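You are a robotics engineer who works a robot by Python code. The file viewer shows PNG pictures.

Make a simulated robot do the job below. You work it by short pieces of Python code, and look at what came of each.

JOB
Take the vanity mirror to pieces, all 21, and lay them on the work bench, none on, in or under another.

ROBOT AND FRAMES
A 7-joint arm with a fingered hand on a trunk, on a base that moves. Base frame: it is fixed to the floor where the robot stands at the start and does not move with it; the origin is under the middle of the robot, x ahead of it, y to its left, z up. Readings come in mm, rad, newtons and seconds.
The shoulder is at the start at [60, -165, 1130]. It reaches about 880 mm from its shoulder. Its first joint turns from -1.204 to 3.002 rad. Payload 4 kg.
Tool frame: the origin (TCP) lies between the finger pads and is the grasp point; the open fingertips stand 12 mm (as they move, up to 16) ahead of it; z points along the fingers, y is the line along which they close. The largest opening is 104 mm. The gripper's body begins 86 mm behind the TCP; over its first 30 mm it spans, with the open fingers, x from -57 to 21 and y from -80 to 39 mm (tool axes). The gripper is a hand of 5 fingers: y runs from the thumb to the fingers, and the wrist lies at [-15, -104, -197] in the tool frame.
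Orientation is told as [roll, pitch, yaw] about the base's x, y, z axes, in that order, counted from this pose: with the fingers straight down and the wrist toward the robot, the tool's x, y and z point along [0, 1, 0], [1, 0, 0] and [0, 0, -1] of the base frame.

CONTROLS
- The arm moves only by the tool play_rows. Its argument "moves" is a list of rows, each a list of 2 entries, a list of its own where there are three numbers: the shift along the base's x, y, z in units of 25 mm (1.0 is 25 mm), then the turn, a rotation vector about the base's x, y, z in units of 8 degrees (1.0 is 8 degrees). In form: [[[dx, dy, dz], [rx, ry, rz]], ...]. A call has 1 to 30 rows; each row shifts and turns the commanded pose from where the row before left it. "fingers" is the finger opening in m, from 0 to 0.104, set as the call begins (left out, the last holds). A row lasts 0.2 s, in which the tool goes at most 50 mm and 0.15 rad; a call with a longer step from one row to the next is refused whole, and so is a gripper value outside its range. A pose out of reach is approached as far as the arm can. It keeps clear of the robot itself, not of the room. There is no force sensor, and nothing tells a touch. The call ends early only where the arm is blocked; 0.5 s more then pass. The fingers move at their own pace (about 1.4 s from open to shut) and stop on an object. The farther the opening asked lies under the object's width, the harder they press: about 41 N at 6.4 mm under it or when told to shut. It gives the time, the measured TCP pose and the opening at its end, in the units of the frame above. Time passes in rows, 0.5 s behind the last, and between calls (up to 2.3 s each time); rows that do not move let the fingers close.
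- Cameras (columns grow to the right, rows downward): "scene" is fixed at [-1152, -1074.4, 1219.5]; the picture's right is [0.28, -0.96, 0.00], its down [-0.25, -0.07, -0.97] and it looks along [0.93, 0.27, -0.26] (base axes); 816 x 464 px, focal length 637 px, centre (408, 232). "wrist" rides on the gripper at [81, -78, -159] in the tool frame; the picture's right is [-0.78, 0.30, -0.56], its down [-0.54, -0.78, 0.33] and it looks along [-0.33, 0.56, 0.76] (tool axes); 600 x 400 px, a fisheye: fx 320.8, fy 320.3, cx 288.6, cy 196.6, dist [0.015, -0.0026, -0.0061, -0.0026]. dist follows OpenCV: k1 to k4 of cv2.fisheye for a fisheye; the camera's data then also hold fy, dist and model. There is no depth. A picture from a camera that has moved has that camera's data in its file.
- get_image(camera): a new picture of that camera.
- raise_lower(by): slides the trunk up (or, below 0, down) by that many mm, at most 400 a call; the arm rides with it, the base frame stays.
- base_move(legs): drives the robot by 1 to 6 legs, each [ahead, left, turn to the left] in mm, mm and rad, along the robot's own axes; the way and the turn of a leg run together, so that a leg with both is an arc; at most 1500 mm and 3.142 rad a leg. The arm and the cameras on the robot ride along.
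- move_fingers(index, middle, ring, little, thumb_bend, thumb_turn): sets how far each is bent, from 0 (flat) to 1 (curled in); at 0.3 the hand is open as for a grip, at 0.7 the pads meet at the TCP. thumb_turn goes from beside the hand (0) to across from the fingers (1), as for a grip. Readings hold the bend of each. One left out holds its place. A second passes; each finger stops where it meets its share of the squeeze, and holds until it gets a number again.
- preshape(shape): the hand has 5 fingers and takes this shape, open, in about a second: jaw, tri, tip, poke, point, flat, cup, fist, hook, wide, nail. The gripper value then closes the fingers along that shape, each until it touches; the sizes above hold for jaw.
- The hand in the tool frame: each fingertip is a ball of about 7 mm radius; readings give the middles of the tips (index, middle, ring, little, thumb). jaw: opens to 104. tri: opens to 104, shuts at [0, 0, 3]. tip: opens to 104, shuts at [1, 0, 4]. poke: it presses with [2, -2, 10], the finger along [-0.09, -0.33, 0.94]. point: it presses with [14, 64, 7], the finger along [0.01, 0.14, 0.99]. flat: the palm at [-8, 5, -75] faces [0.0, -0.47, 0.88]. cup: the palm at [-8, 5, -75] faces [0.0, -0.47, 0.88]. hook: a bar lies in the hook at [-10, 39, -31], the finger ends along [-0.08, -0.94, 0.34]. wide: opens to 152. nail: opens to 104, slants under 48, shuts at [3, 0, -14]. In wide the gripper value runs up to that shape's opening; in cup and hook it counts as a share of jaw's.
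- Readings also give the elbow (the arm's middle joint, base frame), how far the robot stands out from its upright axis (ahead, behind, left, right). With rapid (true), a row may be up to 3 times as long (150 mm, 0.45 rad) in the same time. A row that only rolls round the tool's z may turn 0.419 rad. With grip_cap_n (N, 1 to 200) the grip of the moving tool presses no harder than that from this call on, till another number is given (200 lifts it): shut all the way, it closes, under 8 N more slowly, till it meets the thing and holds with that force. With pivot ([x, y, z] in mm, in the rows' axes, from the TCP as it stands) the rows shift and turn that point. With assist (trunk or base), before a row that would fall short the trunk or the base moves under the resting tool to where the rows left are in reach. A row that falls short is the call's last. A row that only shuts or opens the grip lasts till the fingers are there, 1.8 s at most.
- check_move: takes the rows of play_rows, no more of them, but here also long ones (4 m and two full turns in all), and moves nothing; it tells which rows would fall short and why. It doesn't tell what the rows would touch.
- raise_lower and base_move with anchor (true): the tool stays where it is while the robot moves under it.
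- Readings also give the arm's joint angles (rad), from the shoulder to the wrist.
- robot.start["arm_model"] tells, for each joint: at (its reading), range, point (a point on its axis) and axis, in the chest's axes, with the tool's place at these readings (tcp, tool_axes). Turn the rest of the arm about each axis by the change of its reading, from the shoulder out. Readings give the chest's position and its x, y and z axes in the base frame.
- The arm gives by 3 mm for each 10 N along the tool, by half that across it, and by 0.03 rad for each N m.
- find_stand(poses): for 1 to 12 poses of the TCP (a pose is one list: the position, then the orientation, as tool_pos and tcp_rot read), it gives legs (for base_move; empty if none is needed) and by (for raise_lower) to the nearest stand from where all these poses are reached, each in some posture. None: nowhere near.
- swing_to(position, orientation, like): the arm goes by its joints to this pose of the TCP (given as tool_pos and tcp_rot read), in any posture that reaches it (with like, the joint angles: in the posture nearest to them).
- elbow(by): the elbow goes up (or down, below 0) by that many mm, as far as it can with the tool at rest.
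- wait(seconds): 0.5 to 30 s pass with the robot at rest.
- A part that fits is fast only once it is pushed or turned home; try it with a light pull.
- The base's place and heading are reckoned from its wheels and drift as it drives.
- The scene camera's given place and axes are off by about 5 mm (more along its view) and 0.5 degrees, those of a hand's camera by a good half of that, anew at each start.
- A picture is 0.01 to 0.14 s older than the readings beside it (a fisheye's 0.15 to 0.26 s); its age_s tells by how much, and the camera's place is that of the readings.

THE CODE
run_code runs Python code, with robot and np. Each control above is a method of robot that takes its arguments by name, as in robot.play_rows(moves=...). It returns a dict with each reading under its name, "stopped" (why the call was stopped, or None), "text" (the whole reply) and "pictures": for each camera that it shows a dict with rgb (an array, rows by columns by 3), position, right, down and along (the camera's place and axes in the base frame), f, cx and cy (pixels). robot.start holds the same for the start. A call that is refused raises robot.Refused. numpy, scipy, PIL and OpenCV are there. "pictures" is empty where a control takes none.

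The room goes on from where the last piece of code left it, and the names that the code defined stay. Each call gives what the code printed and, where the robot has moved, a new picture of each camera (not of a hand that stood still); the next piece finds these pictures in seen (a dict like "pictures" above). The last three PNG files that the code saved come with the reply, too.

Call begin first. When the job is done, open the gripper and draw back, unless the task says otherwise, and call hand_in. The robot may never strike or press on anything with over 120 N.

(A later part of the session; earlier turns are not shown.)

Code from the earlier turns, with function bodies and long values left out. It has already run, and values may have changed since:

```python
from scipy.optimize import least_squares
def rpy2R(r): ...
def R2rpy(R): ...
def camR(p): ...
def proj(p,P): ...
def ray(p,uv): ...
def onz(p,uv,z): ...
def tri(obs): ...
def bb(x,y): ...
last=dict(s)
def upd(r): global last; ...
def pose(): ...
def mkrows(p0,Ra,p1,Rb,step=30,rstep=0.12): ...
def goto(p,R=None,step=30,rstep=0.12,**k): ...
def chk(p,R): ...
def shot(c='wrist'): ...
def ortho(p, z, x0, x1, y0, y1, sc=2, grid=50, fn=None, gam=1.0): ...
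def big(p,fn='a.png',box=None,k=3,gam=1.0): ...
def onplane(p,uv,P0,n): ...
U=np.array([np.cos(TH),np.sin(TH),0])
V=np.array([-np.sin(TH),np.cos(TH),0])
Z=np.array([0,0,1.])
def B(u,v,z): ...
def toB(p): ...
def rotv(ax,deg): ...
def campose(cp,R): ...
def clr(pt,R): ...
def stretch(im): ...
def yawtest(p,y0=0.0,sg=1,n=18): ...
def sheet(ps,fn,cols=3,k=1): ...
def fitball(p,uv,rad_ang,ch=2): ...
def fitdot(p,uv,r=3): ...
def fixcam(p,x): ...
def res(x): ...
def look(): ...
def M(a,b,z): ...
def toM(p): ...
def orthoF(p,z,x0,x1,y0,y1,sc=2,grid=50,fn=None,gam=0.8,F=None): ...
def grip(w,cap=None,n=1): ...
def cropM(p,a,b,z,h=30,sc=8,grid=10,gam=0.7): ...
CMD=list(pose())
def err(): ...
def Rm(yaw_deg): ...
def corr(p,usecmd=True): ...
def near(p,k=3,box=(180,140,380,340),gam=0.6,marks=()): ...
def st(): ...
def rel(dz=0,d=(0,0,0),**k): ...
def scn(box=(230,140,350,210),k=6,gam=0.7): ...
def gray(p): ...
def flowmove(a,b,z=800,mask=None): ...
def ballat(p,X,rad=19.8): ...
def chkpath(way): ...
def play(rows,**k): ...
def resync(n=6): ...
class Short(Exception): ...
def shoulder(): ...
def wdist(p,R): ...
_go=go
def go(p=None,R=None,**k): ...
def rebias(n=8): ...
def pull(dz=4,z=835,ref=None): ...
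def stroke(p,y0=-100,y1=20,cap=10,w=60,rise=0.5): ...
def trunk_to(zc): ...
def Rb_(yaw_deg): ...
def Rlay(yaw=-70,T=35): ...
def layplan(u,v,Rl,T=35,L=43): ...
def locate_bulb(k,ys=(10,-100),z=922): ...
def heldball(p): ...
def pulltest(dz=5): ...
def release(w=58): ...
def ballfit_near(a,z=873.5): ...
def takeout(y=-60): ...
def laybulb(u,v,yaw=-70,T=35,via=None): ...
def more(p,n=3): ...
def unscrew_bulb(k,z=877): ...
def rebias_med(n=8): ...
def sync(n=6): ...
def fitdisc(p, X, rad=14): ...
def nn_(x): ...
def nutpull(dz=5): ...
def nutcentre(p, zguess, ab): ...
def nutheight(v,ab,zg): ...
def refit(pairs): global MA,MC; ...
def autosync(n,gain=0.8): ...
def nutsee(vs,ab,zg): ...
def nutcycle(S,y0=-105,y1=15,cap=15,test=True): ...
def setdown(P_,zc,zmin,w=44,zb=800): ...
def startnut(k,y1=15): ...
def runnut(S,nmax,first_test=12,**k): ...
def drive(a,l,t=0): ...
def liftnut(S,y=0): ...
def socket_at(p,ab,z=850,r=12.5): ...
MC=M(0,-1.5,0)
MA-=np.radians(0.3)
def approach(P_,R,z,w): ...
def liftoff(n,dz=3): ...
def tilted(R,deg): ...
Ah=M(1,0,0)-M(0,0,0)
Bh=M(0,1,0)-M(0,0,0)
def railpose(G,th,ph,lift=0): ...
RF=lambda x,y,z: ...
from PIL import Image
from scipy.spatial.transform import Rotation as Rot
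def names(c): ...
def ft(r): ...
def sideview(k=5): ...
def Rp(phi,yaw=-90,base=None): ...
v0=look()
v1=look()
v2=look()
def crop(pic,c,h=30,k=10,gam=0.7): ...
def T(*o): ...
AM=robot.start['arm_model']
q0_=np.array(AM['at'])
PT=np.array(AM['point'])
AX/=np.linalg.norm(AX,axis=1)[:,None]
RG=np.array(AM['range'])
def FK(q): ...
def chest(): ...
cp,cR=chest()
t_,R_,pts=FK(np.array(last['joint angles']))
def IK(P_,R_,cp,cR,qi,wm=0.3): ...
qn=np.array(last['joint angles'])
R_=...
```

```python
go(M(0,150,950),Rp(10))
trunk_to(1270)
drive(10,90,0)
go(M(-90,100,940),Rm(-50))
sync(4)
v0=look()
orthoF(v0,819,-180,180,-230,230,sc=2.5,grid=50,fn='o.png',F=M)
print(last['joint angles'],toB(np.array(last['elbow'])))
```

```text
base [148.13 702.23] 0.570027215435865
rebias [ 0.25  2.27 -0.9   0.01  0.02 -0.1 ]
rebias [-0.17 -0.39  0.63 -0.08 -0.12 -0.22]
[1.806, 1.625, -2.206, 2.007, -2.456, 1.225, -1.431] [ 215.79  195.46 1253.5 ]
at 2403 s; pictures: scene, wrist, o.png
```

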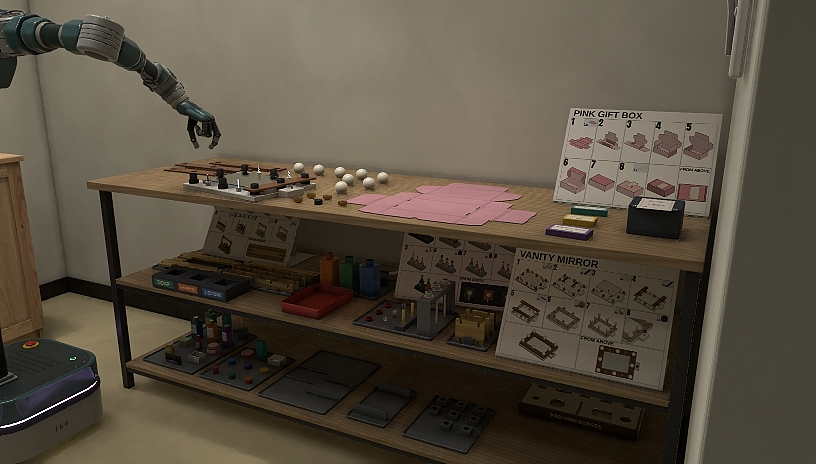

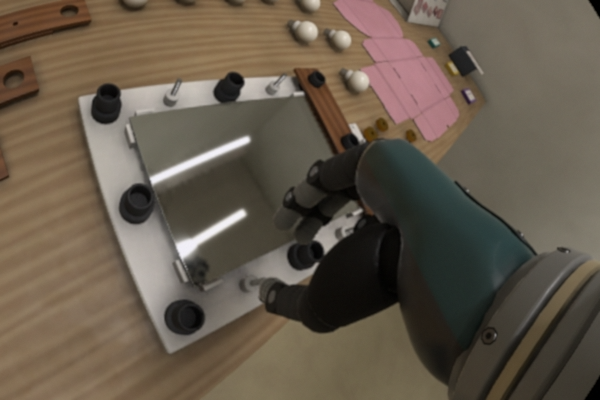

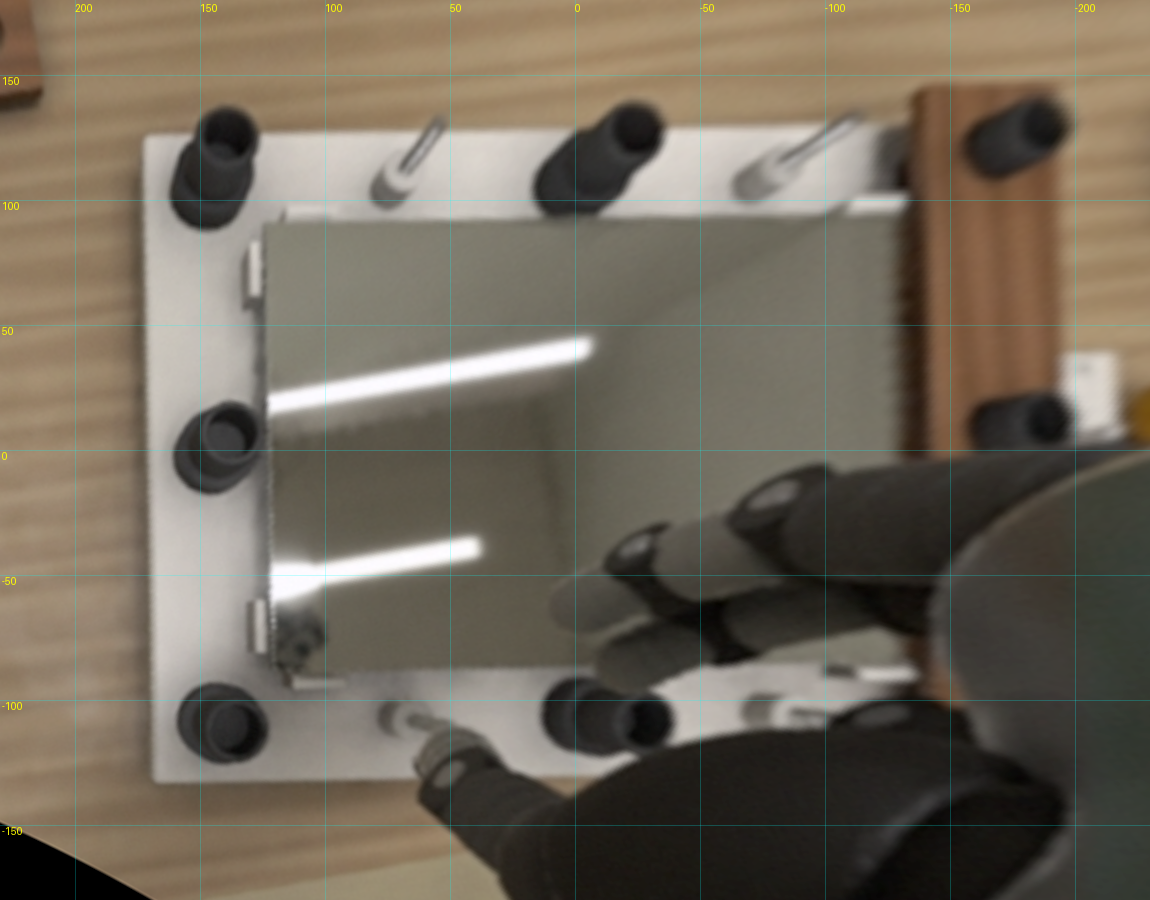

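```python
def setframe(da,db,dth):
    global MC,MA,Ah,Bh
    MC=M(da,db,0); MA=MA+np.radians(dth)
    Ah=np.array([np.cos(MA),np.sin(MA),0]); Bh=np.array([-np.sin(MA),np.cos(MA),0])
setframe(-1.1,-0.4,0.82)
print(MC,np.degrees(MA))
orthoF(v0,833,-110,110,-150,170,sc=3,grid=25,fn='o.png',F=M)
r=robot.play_rows(moves=[[[0,0,0],[0,0,0]]]*5,fingers=0.05); upd(r); ft(r)
def tips(n=6):
    a_=[]
    for i in range(n):
        r=robot.play_rows(moves=[[[0,0,0],[0,0,0]]]); upd(r); a_.append(r['fingertips'])
    return np.mean(a_,0)
TH_=tips()[4]; print(TH_)
def thumbpose(C,phi,Rf=Rp):
    R_=Rf(phi); return C-R_@TH_, R_
go(M(0,120,930),Rp(15))
go(*thumbpose(M(36,150,880),15))
print(last['joint angles'],toB(np.array(last['elbow'])))
sync(4)
va=look()
Image.fromarray(va['rgb']).resize((1200,800),Image.BICUBIC).save('w.png')
```

```text
[644.27 -27.86   0.  ] -19.83280025414492
tri 47.6 [0.51, 0.51, 0.95, 0.96, 0.53, 1.0]
[[  9.   32.3   4.2]
 [ -8.8  31.6   3.8]
 [-25.1  -6.9 -55.6]
 [-35.8  -8.4 -61.4]
 [ -0.5 -33.5   3.2]] thumb-finger dists [66.5 65.6 69.1 77.8]
[ -0.5 -33.5   3.2]
[1.497, 0.883, -2.133, 1.302, -2.18, 1.555, -0.782] [ 441.    289.09 1241.8 ]
rebias [ 0.52  0.08 -0.16  0.1   0.05  0.38]
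at 2412 s; pictures: scene, wrist, o.png, w.png
```

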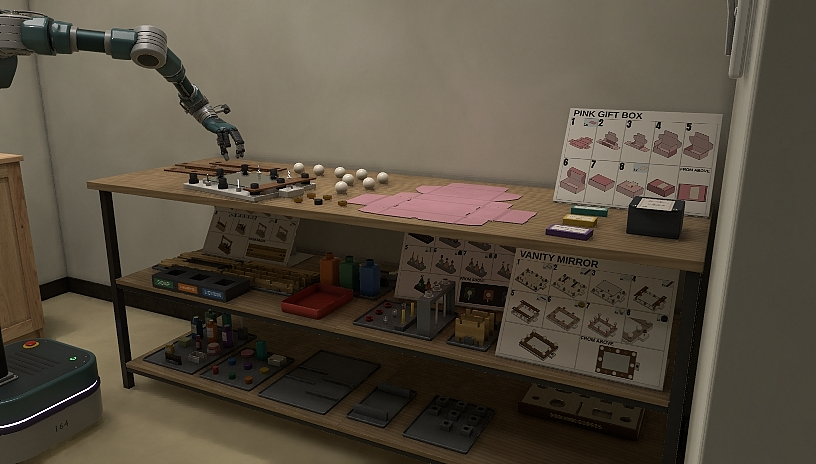

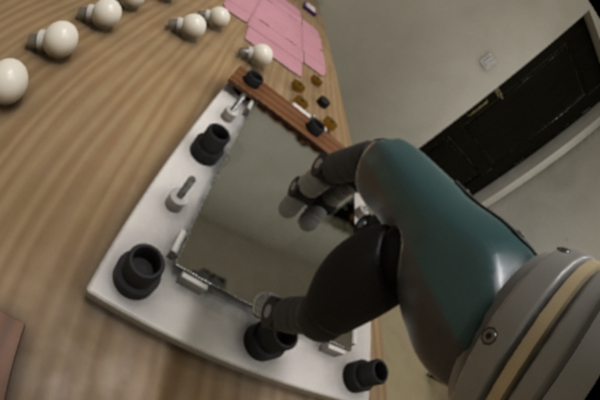

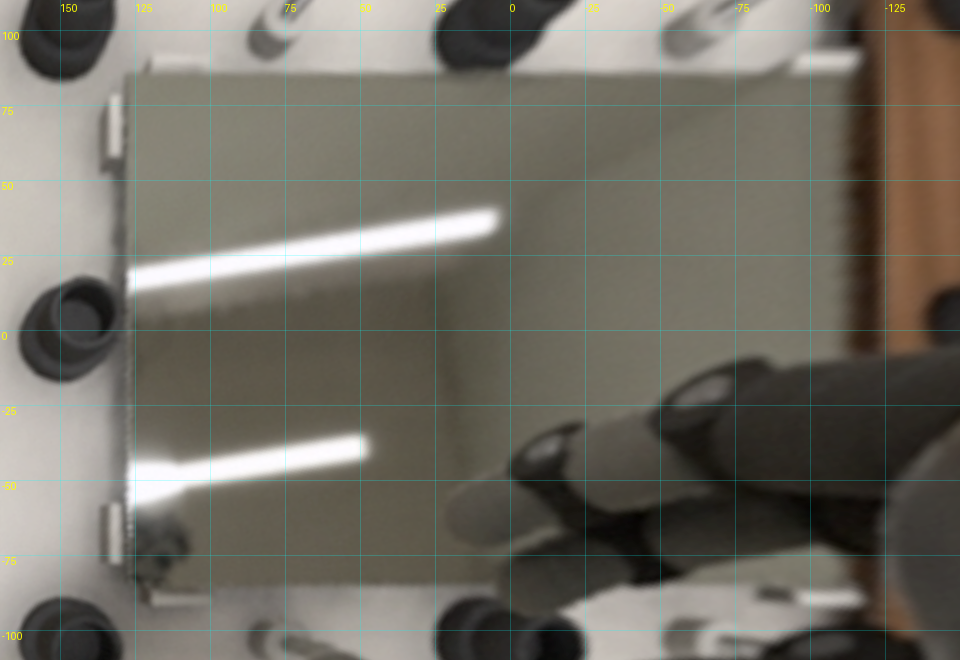

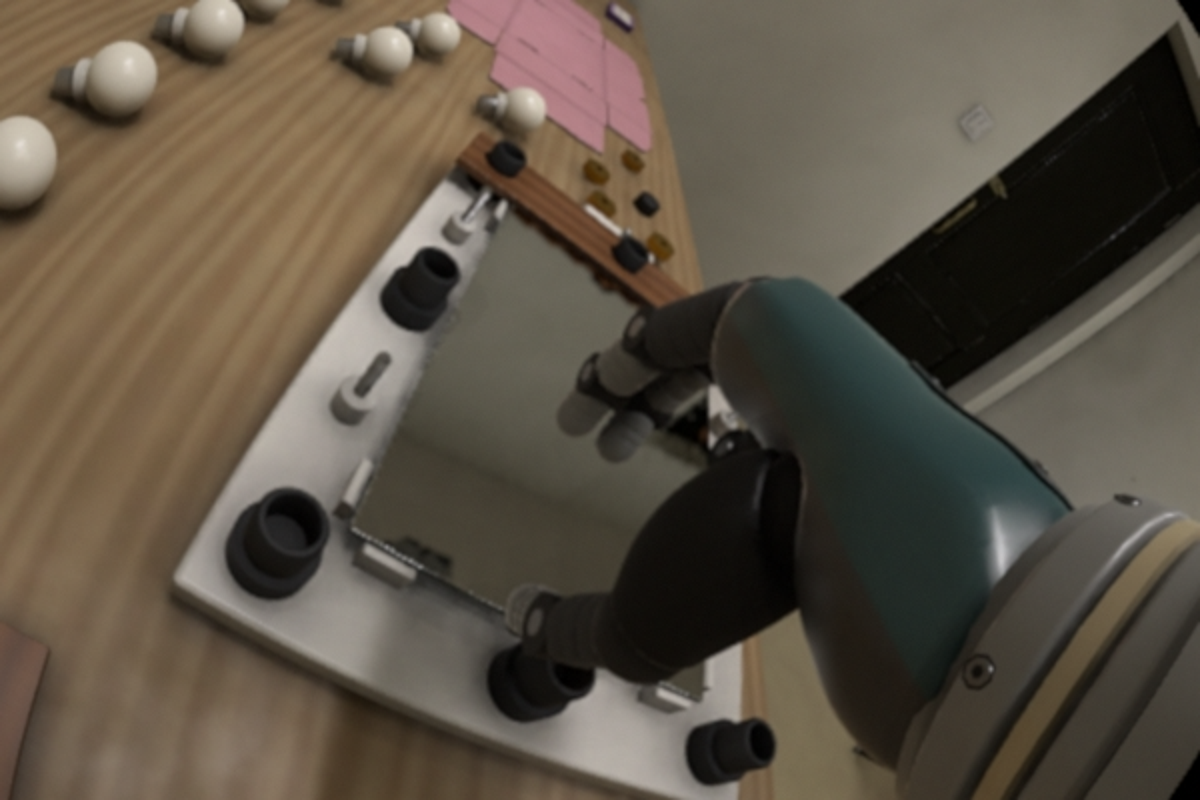

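```python
def thumbnow():
    P_,R_=pose(); return toM(P_+R_@np.array(last['fingertips'][4]))
def tst(tag=''):
    P_,R_=pose(); e=P_-CMD[0]
    print(tag,'thumb',thumbnow().round(1),'err a,b,z',np.array([e@Ah,e@Bh,e[2]]).round(1),'tip',last['fingertips'][4],last['fingertips'][0])
go(*thumbpose(M(35,143,850),17),step=10)
tst()
go(*thumbpose(M(35,143,834),17),step=5)
tst()
vb=look()
for z_ in (830,828,826.5,825,823.5):
    go(*thumbpose(M(35,143,z_),17),step=2,tol=8,quiet=True); tst(z_)
go(*thumbpose(M(35,143,829),17),step=3,tol=8,quiet=True); tst()
Image.fromarray(vb['rgb']).resize((1200,800),Image.BICUBIC).save('w.png')
```

```text
thumb [ 34.6 142.5 849.5] err a,b,z [-0.4 -0.5 -0.7] tip [-0.5, -33.5, 3.2] [9.0, 32.3, 4.2]
 thumb [ 34.5 143.9 835.1] err a,b,z [-0.5  0.8  0.9] tip [-0.5, -33.5, 3.2] [9.0, 32.3, 4.2]
830 thumb [ 35.2 142.3 830.5] err a,b,z [ 0.2 -0.7  0.3] tip [-0.5, -33.5, 3.2] [9.0, 32.3, 4.2]
828 thumb [ 35.7 143.7 828.7] err a,b,z [0.7 0.6 0.5] tip [-0.5, -33.5, 3.2] [9.0, 32.3, 4.2]
826.5 thumb [ 34.3 144.5 827.7] err a,b,z [-0.7  1.5  1. ] tip [-0.5, -33.5, 3.2] [9.0, 32.3, 4.2]
825 thumb [ 35.7 143.2 829.2] err a,b,z [0.6 2.  2.5] tip [-0.4, -31.3, 2.3] [9.0, 32.3, 4.2]
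823.5 thumb [ 35.3 144.4 828.4] err a,b,z [1.  2.2 3.6] tip [-1.2, -32.3, 2.4] [9.0, 32.3, 4.2]
 thumb [ 34.2 144.3 828.4] err a,b,z [-2.3  0.9  0.8] tip [1.0, -34.3, 4.5] [9.0, 32.3, 4.2]
at 2418 s; pictures: scene, wrist, w.png
```

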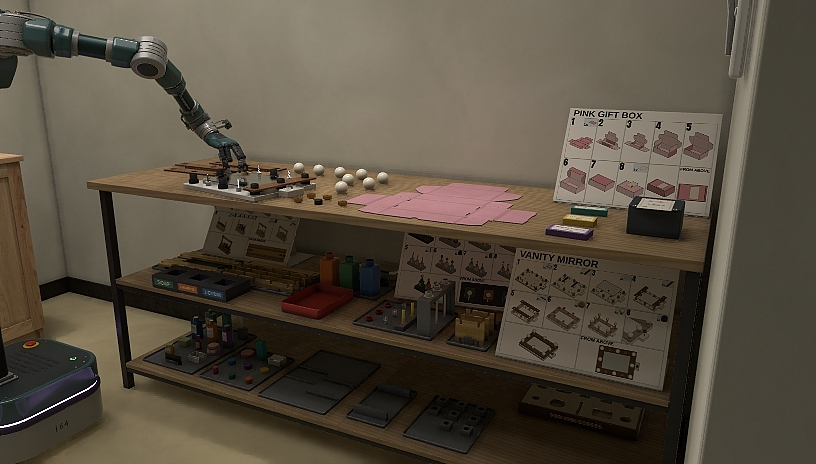

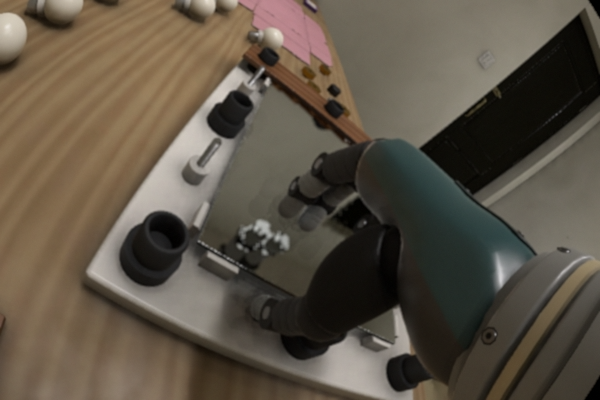

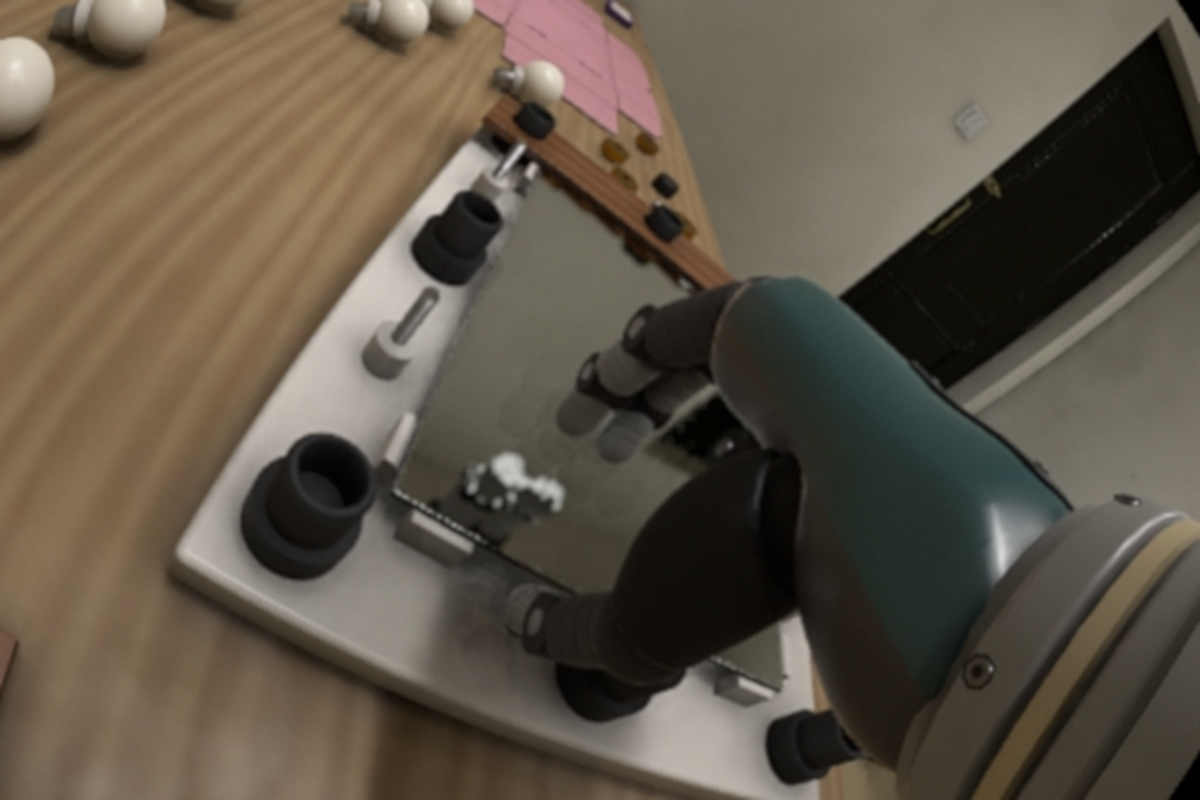

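```python
pics=[]
for b_ in (138,135.5,134,132.5,131.5):
    go(*thumbpose(M(35,b_,827.5),17),step=2,tol=8,quiet=True); tst(b_)
    pics.append(look())
def cr(pic,box=(60,180,360,380),k=2):
    return np.array(Image.fromarray((255*(pic['rgb']/255.)**0.8).astype(np.uint8)).crop(box).resize(((box[2]-box[0])*k,(box[3]-box[1])*k),Image.BICUBIC))
def oo(pic,z=833,box=(0,140,90,185),sc=4):
    o=orthoF(pic,z,*box,sc=sc,grid=25,fn='tmp.png',F=M); return np.array(Image.open('tmp.png').convert('RGB'))
Image.fromarray(np.hstack([oo(p_) for p_ in pics])).save('o.png')
Image.fromarray(cr(pics[-1],k=4)).save('w.png')
```

```text
138 thumb [ 33.9 140.  829. ] err a,b,z [-0.9  1.6  1.5] tip [-0.6, -33.9, 3.2] [9.0, 32.3, 4.2]
135.5 thumb [ 34.1 134.6 827.9] err a,b,z [-1.5 -0.3  0.2] tip [0.1, -32.9, 3.2] [9.0, 32.3, 4.2]
134 thumb [ 36.9 133.4 827.4] err a,b,z [ 1.4 -0.  -0.4] tip [0.1, -32.9, 3.2] [9.0, 32.3, 4.2]
132.5 thumb [ 36.9 133.6 828. ] err a,b,z [1.4 1.6 0.1] tip [0.1, -32.9, 3.2] [9.0, 32.3, 4.2]
131.5 thumb [ 36.2 133.1 828.4] err a,b,z [0.4 0.5 1.2] tip [0.3, -34.6, 3.3] [9.0, 32.3, 4.2]
at 2424 s; pictures: scene, wrist, tmp.png, o.png, w.png
```

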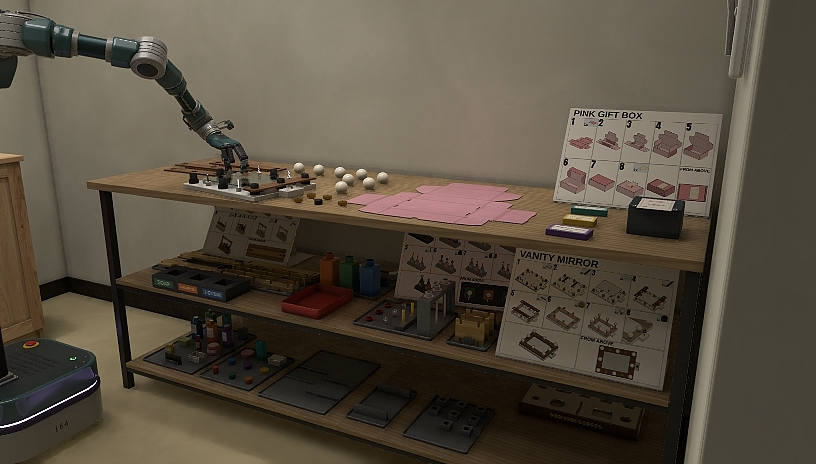

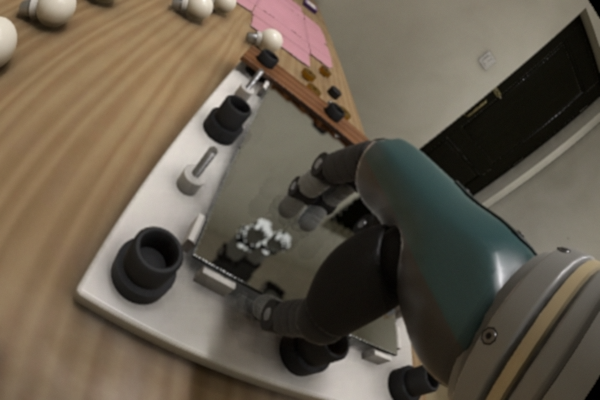

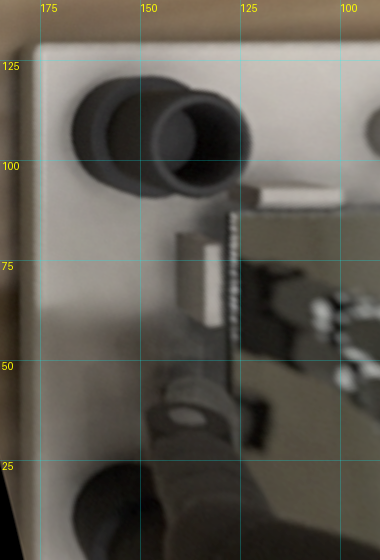

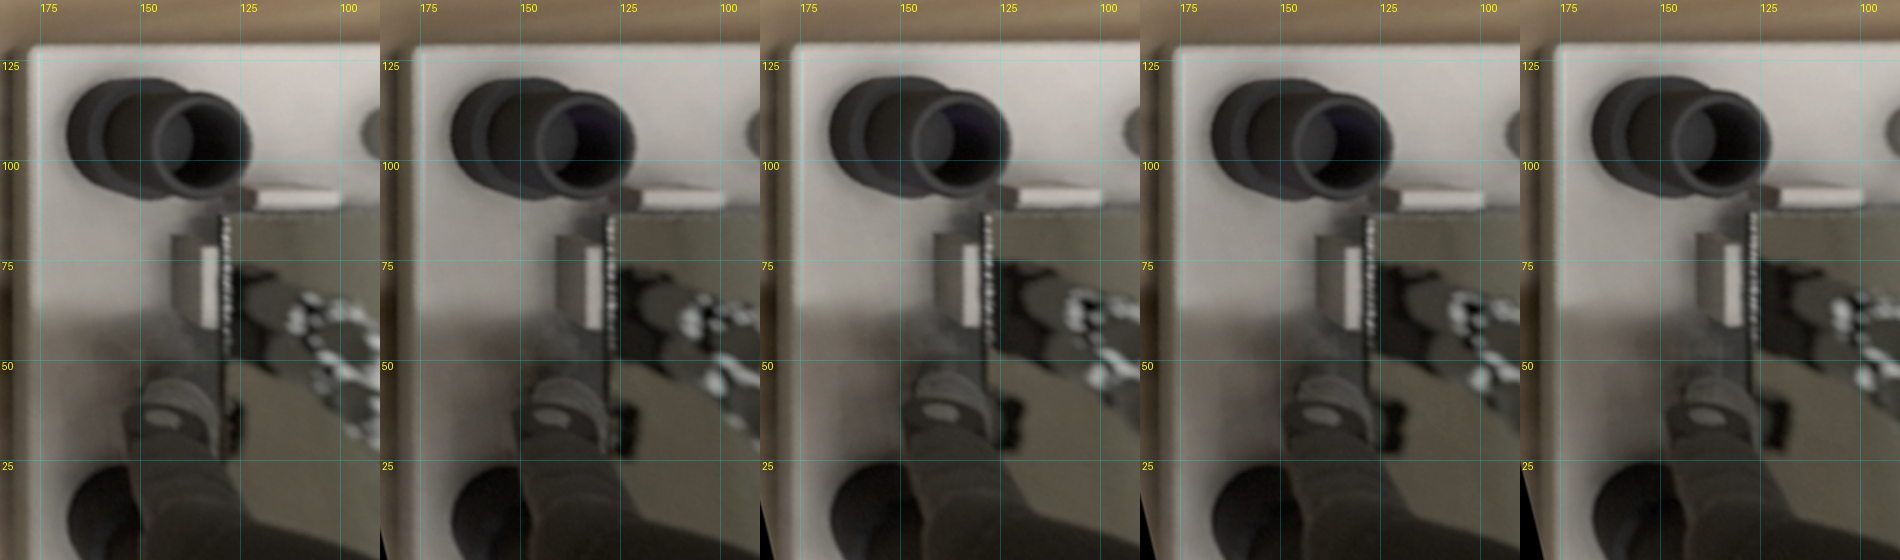

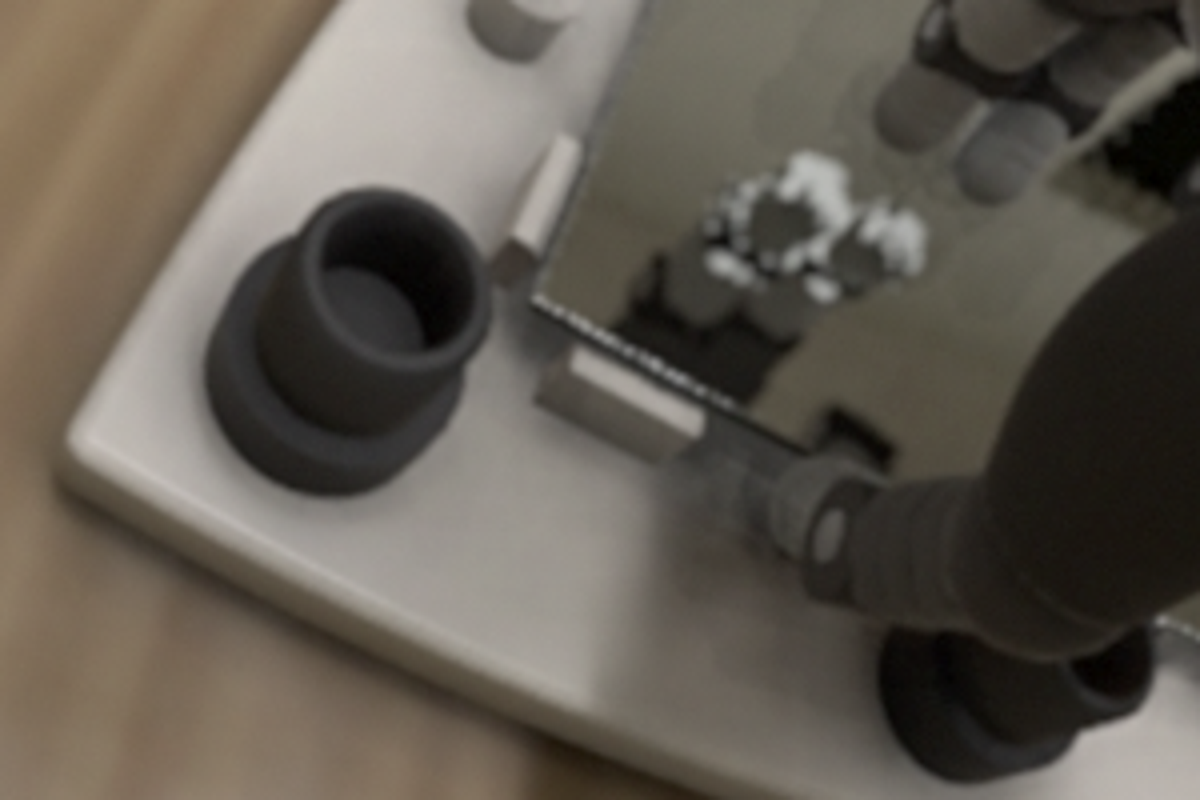

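```python
pics=[]
for b_ in (130,128.8):
    go(*thumbpose(M(35,b_,827.5),17),step=2,tol=8,quiet=True); tst(b_)
    pics.append(look())
def runpath(poses,fingers=None,extra=1):
    rows=[]; p0,Ra=CMD[0].copy(),CMD[1].copy()
    for P_,R_ in poses:
        rv=Rot.from_matrix(R_@Ra.T).as_rotvec()
        rows.append([list((P_-p0)/25),list(np.degrees(rv)/8)]); p0,Ra=P_,R_
    assert len(rows)<=30
    c=robot.check_move(moves=rows)
    if 'short' in c['text'] and 'no row' not in c['text'].lower(): print('CHECK:',c['text'][:300])
    return rows
c=robot.check_move(moves=[[[0,0,0.1],[0,0,0]]]); print(c)
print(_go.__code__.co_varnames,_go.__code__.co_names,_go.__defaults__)
Image.fromarray(np.hstack([oo(p_) for p_ in pics])).save('o.png')
```

```text
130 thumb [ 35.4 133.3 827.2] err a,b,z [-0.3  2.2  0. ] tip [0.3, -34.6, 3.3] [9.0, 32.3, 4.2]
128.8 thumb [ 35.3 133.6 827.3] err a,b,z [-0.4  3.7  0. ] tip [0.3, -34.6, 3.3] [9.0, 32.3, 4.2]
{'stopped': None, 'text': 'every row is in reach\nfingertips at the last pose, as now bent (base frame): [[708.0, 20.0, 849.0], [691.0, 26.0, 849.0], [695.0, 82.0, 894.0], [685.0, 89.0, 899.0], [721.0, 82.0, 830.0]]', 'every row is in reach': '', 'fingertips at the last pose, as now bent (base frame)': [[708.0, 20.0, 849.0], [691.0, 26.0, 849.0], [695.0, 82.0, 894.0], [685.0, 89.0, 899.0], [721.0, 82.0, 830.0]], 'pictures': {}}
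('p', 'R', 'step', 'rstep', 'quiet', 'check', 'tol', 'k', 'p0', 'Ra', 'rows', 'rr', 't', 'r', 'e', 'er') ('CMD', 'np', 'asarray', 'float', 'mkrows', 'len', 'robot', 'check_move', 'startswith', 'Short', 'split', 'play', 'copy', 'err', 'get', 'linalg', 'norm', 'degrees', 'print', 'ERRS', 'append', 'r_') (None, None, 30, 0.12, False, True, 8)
at 2426 s; pictures: scene, wrist, tmp.png, o.png
```

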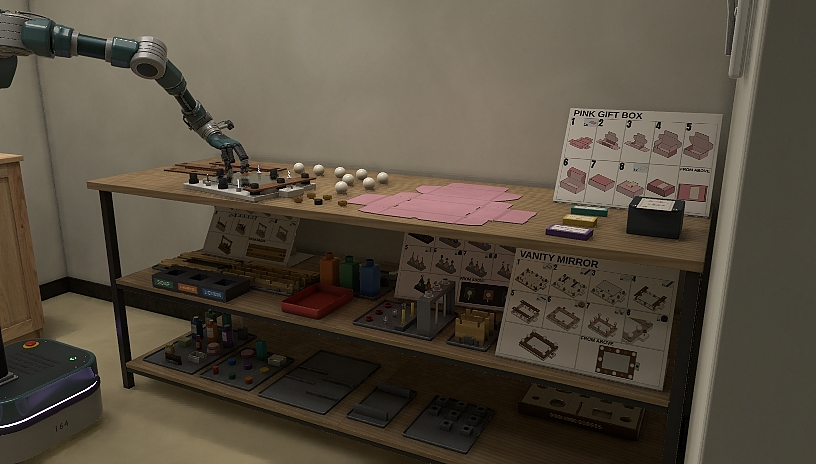

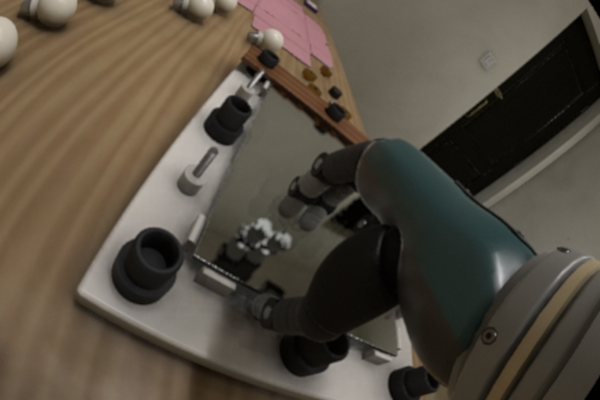

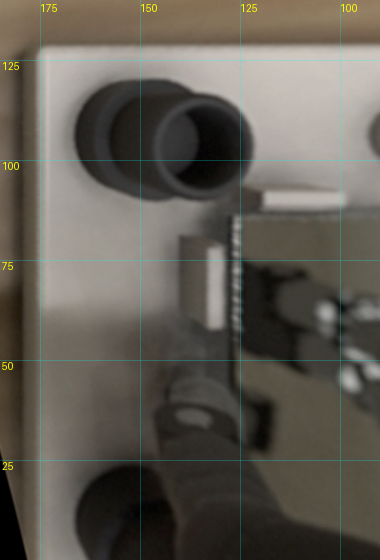

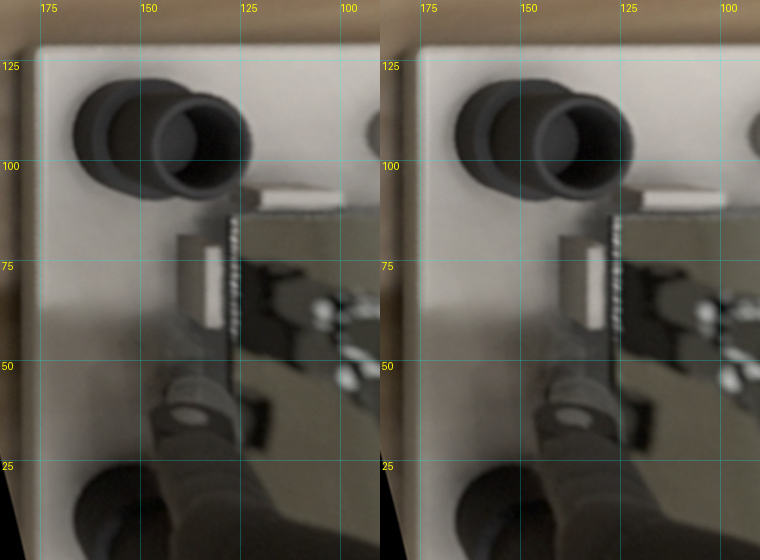

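```python
def path(poses,**k):
    rows=[]; p0,Ra=CMD[0].copy(),CMD[1].copy()
    for P_,R_ in poses:
        rv=Rot.from_matrix(R_@Ra.T).as_rotvec()
        rows.append([[float(x_) for x_ in (P_-p0)/25],[float(x_) for x_ in np.degrees(rv)/8]]); p0,Ra=np.array(P_),R_
    c=robot.check_move(moves=rows)
    if not c['text'].startswith('every row'): raise Short(c['text'][:400])
    r=robot.play_rows(moves=rows,**k); upd(r); CMD[0]=p0; CMD[1]=Ra
    if r['stopped']: print('STOPPED',r['stopped'])
    return r
def rollpose(phi,lift,inn=0):
    e=np.radians(17+phi-17)
    Eb=126.7-3.0-inn-lift**2/422; Ez=829.6+lift
    return thumbpose(M(35,Eb+7*np.cos(e),Ez-7*np.sin(e)),phi)
pics=[]
path([rollpose(17+12*t,5.5*t) for t in np.linspace(0,1,9)]); tst(); pics.append(look())
Image.fromarray(np.hstack([oo(p_) for p_ in pics])).save('o.png')
Image.fromarray(cr(pics[-1],k=4)).save('w.png')
```

```text
thumb [ 33.  132.3 830.9] err a,b,z [-2.   2.5 -1.2] tip [-0.5, -33.3, 3.0] [9.0, 32.3, 4.2]
at 2429 s; pictures: scene, wrist, tmp.png, o.png, w.png
```

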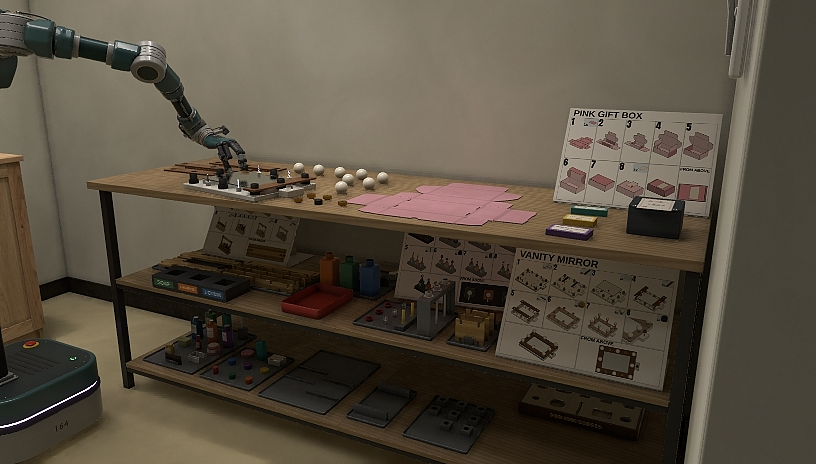

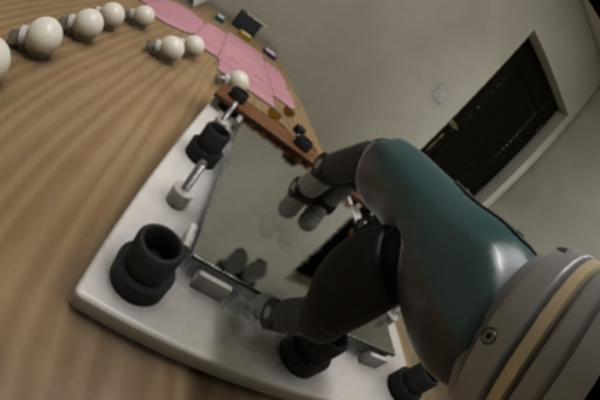

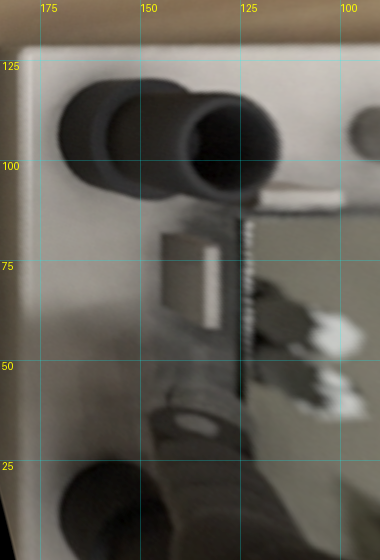

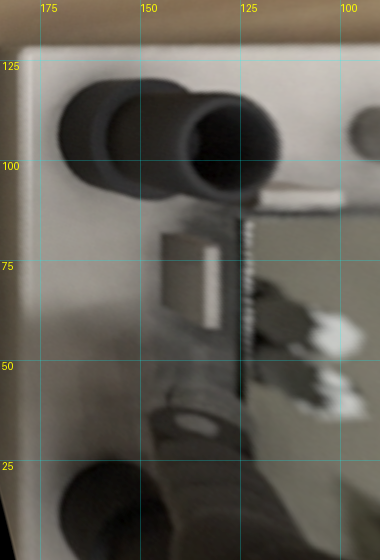

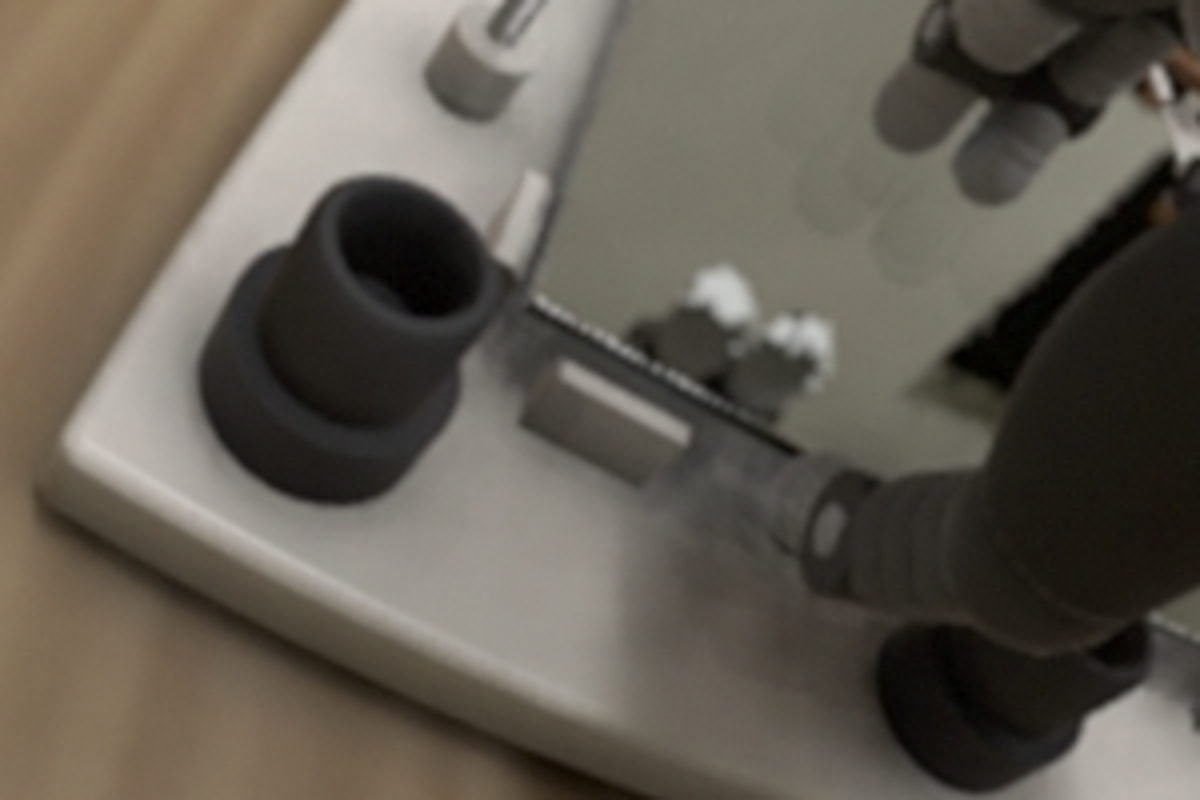

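```python
pics=[]
path([rollpose(29+12*t,5.5+5.5*t) for t in np.linspace(0.1,1,9)]); tst(); pics.append(look())
path([rollpose(41+12*t,11+8*t) for t in np.linspace(0.1,1,9)]); tst(); pics.append(look())
print(last['joint angles'])
Image.fromarray(np.hstack([cr(p_,k=3) for p_ in pics])).save('w.png')
```

```text
thumb [ 34.6 130.6 836. ] err a,b,z [-0.5  3.6 -1.2] tip [-0.5, -31.4, 3.5] [9.0, 32.3, 4.2]
 thumb [ 35.5 128.5 845.1] err a,b,z [0.  2.6 0.7] tip [0.0, -31.7, 3.5] [9.0, 32.3, 4.2]
[1.232, 0.51, -2.323, 0.881, -2.363, 1.843, -0.634]
at 2434 s; pictures: scene, wrist, w.png
```

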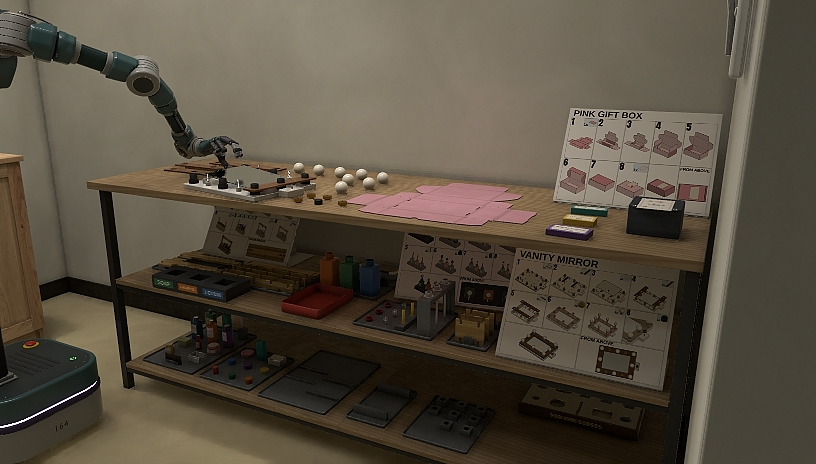

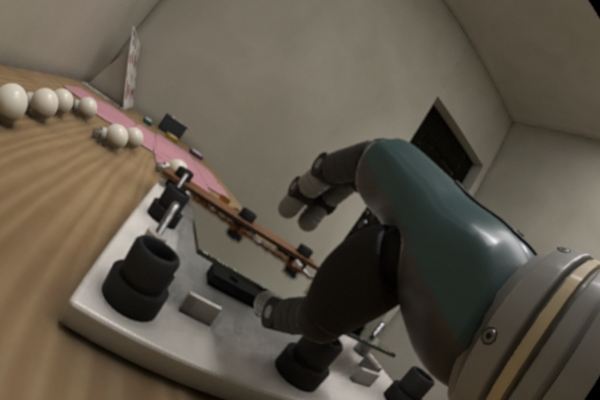

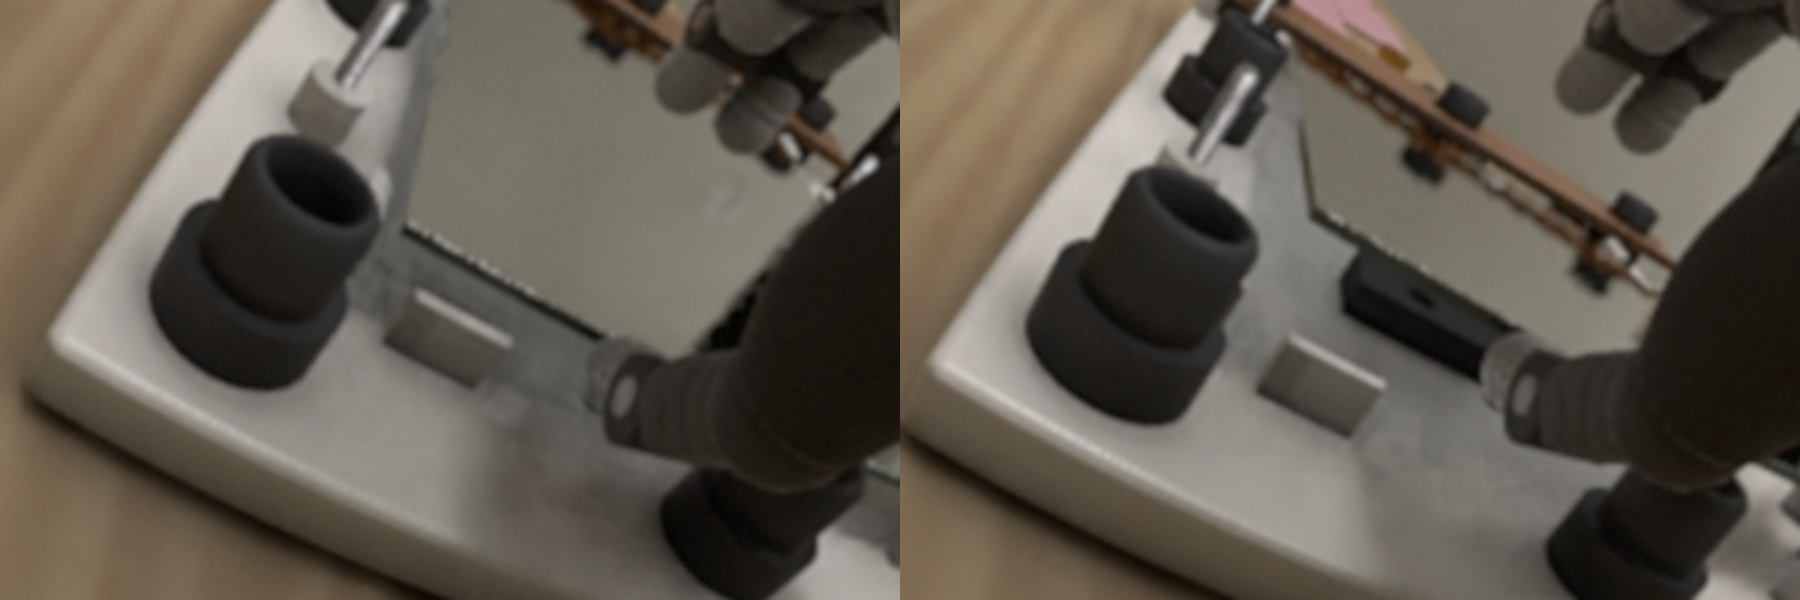

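```python
pk=pics[-1]
print('strip bottom corner',toM(onz(pk,(208,284),820)).round(1),'top',toM(onz(pk,(207.3,274),830)).round(1), toM(onz(pk,(213,264),830)).round(1),'hole',toM(onz(pk,(234,279),830)).round(1))
def onA(pic,px,a):
    o_=np.array(pic['position']); d=onz(pic,px,o_[2]-100)-o_
    t=(a-toM(o_)[0])/(d@Ah); return toM(o_+t*d)
def rayd(pic,px):
    o=ray(pic,px); return o
print(rayd(pk,(197,251)))
print('glass corner',onA(pk,(197,251),86).round(1))
```

```text
strip bottom corner [ 57.6  81.7 820. ] top [ 64.5  90.7 830. ] [ 58.8  67.1 830. ] hole [ 41.   73.7 830. ]
[-0.49 -0.81 -0.32]
glass corner [ 86.  127.4 853. ]
at 2434 s; pictures: none, as the robot has not moved
```

```python
def Eedge(th):
    t=np.radians(th)
    return (np.array([-83+210*np.cos(t),830+210*np.sin(t)]) if th<12.8 else np.array([-127+254*np.cos(t),820+254*np.sin(t)]))
def gpose(th,s,phi,n=7,a=35):
    t=np.radians(th); E=Eedge(th)
    C=E+s*np.array([-np.cos(t),-np.sin(t)])+n*np.array([np.sin(t),-np.cos(t)])
    return thumbpose(M(a,C[0],C[1]),phi)
print(toM(CMD[0]), toM(gpose(5.6,1.0,53,n=6.2)[0]))
def gstate():
    C=thumbnow(); d=np.array([C[1]+127,C[2]-820]); r_=np.linalg.norm(d)
    th=np.degrees(np.arctan2(d[1],d[0])+np.arcsin(7/r_)); return round(th,1), round(254-np.sqrt(r_**2-49),1)
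pics=[]
path([gpose(5.6+7.2*t,1.0+1.5*t,53,n=6.2+0.5*t) for t in np.linspace(0.1,1,10)]); tst(); print(gstate()); pics.append(look())
path([gpose(12.8+8.2*t,2.5+2.5*t,53-t,n=6.7+0.3*t) for t in np.linspace(0.1,1,10)]); tst(); print(gstate()); pics.append(look())
print(last['joint angles'])
Image.fromarray(np.hstack([cr(p_,box=(60,150,460,400),k=2) for p_ in pics])).save('w.png')
```

```text
[ 35.5  109.45 871.69] [ 35.5 108.  872.9]
 thumb [ 35.5 121.4 868.1] err a,b,z [ 0.4  1.3 -0.8] tip [-0.4, -34.0, 3.1] [9.0, 32.3, 4.2]
(np.float64(12.5), np.float64(1.0))
 thumb [ 34.3 107.5 903.3] err a,b,z [-1.1  0.1 -0.2] tip [-0.1, -32.6, 3.1] [9.0, 32.3, 4.2]
(np.float64(21.2), np.float64(5.2))
[1.401, 0.646, -2.353, 1.107, -2.391, 1.899, -0.651]
at 2440 s; pictures: scene, wrist, w.png
```

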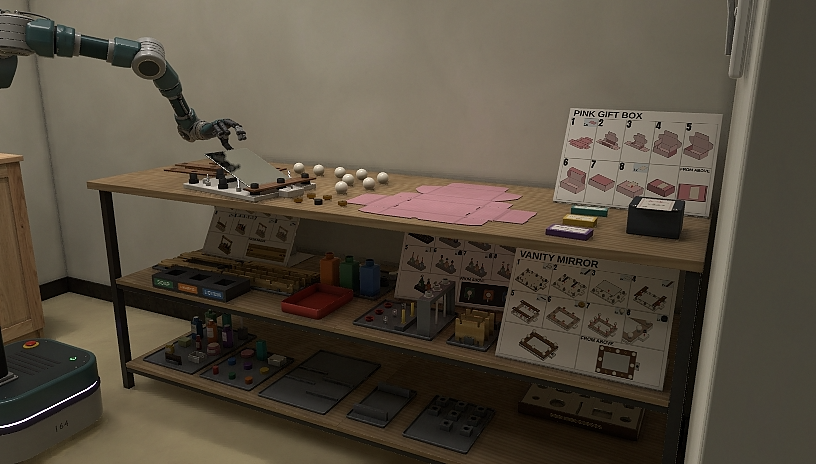

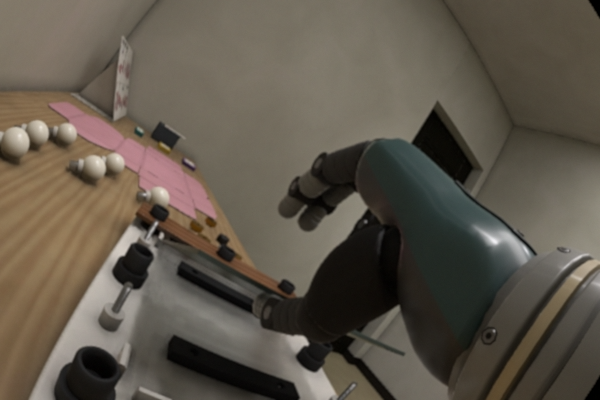

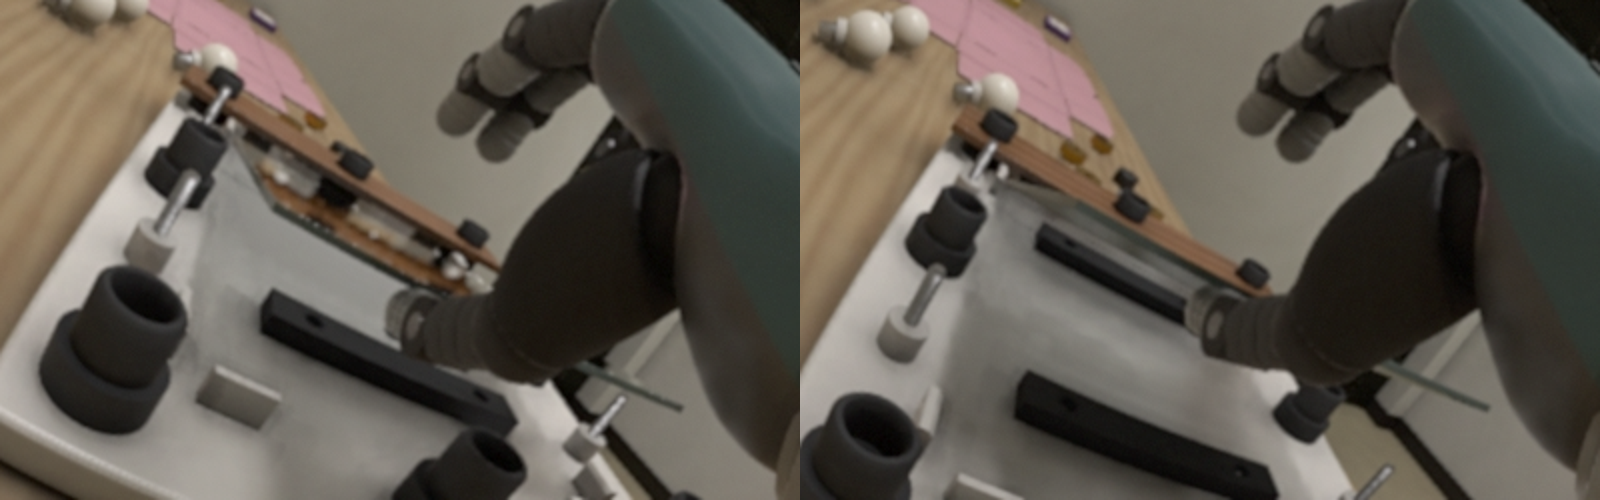

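```python
pics=[]
path([gpose(21+8*t,5+8*t,52-2*t) for t in np.linspace(0.1,1,10)]); tst(); print(gstate()); pics.append(look())
path([gpose(29+9*t,13+4*t,50-4*t) for t in np.linspace(0.1,1,10)]); tst(); print(gstate()); pics.append(look())
print(last['joint angles'])
from PIL import ImageDraw
def drawglass(pic,th,k=2):
    im=Image.fromarray((255*(pic['rgb']/255.)**0.7).astype(np.uint8)).resize((600*k,400*k),Image.BICUBIC); d=ImageDraw.Draw(im)
    E=Eedge(th)
    for P_ in [M(86,*E),M(-86,*E),M(86,-127,820),M(-86,-127,820)]:
        u_=np.array(proj(pic,P_)).ravel()[:2]*k+k/2; d.ellipse([u_[0]-3,u_[1]-3,u_[0]+3,u_[1]+3],outline='red')
    return im
drawglass(pics[-1],gstate()[0]).save('w.png')
```

```text
thumb [ 33.6  85.8 932.3] err a,b,z [-1.1 -0.2 -0.1] tip [-0.7, -31.4, 3.1] [9.0, 32.3, 4.2]
(np.float64(29.5), np.float64(13.5))
 thumb [ 34.1  65.5 961. ] err a,b,z [-2.2  1.3 -0.3] tip [0.7, -32.9, 2.6] [9.0, 32.3, 4.2]
(np.float64(37.9), np.float64(15.5))
[1.6, 0.833, -2.368, 1.283, -2.423, 1.836, -0.75]
at 2446 s; pictures: scene, wrist, w.png
```

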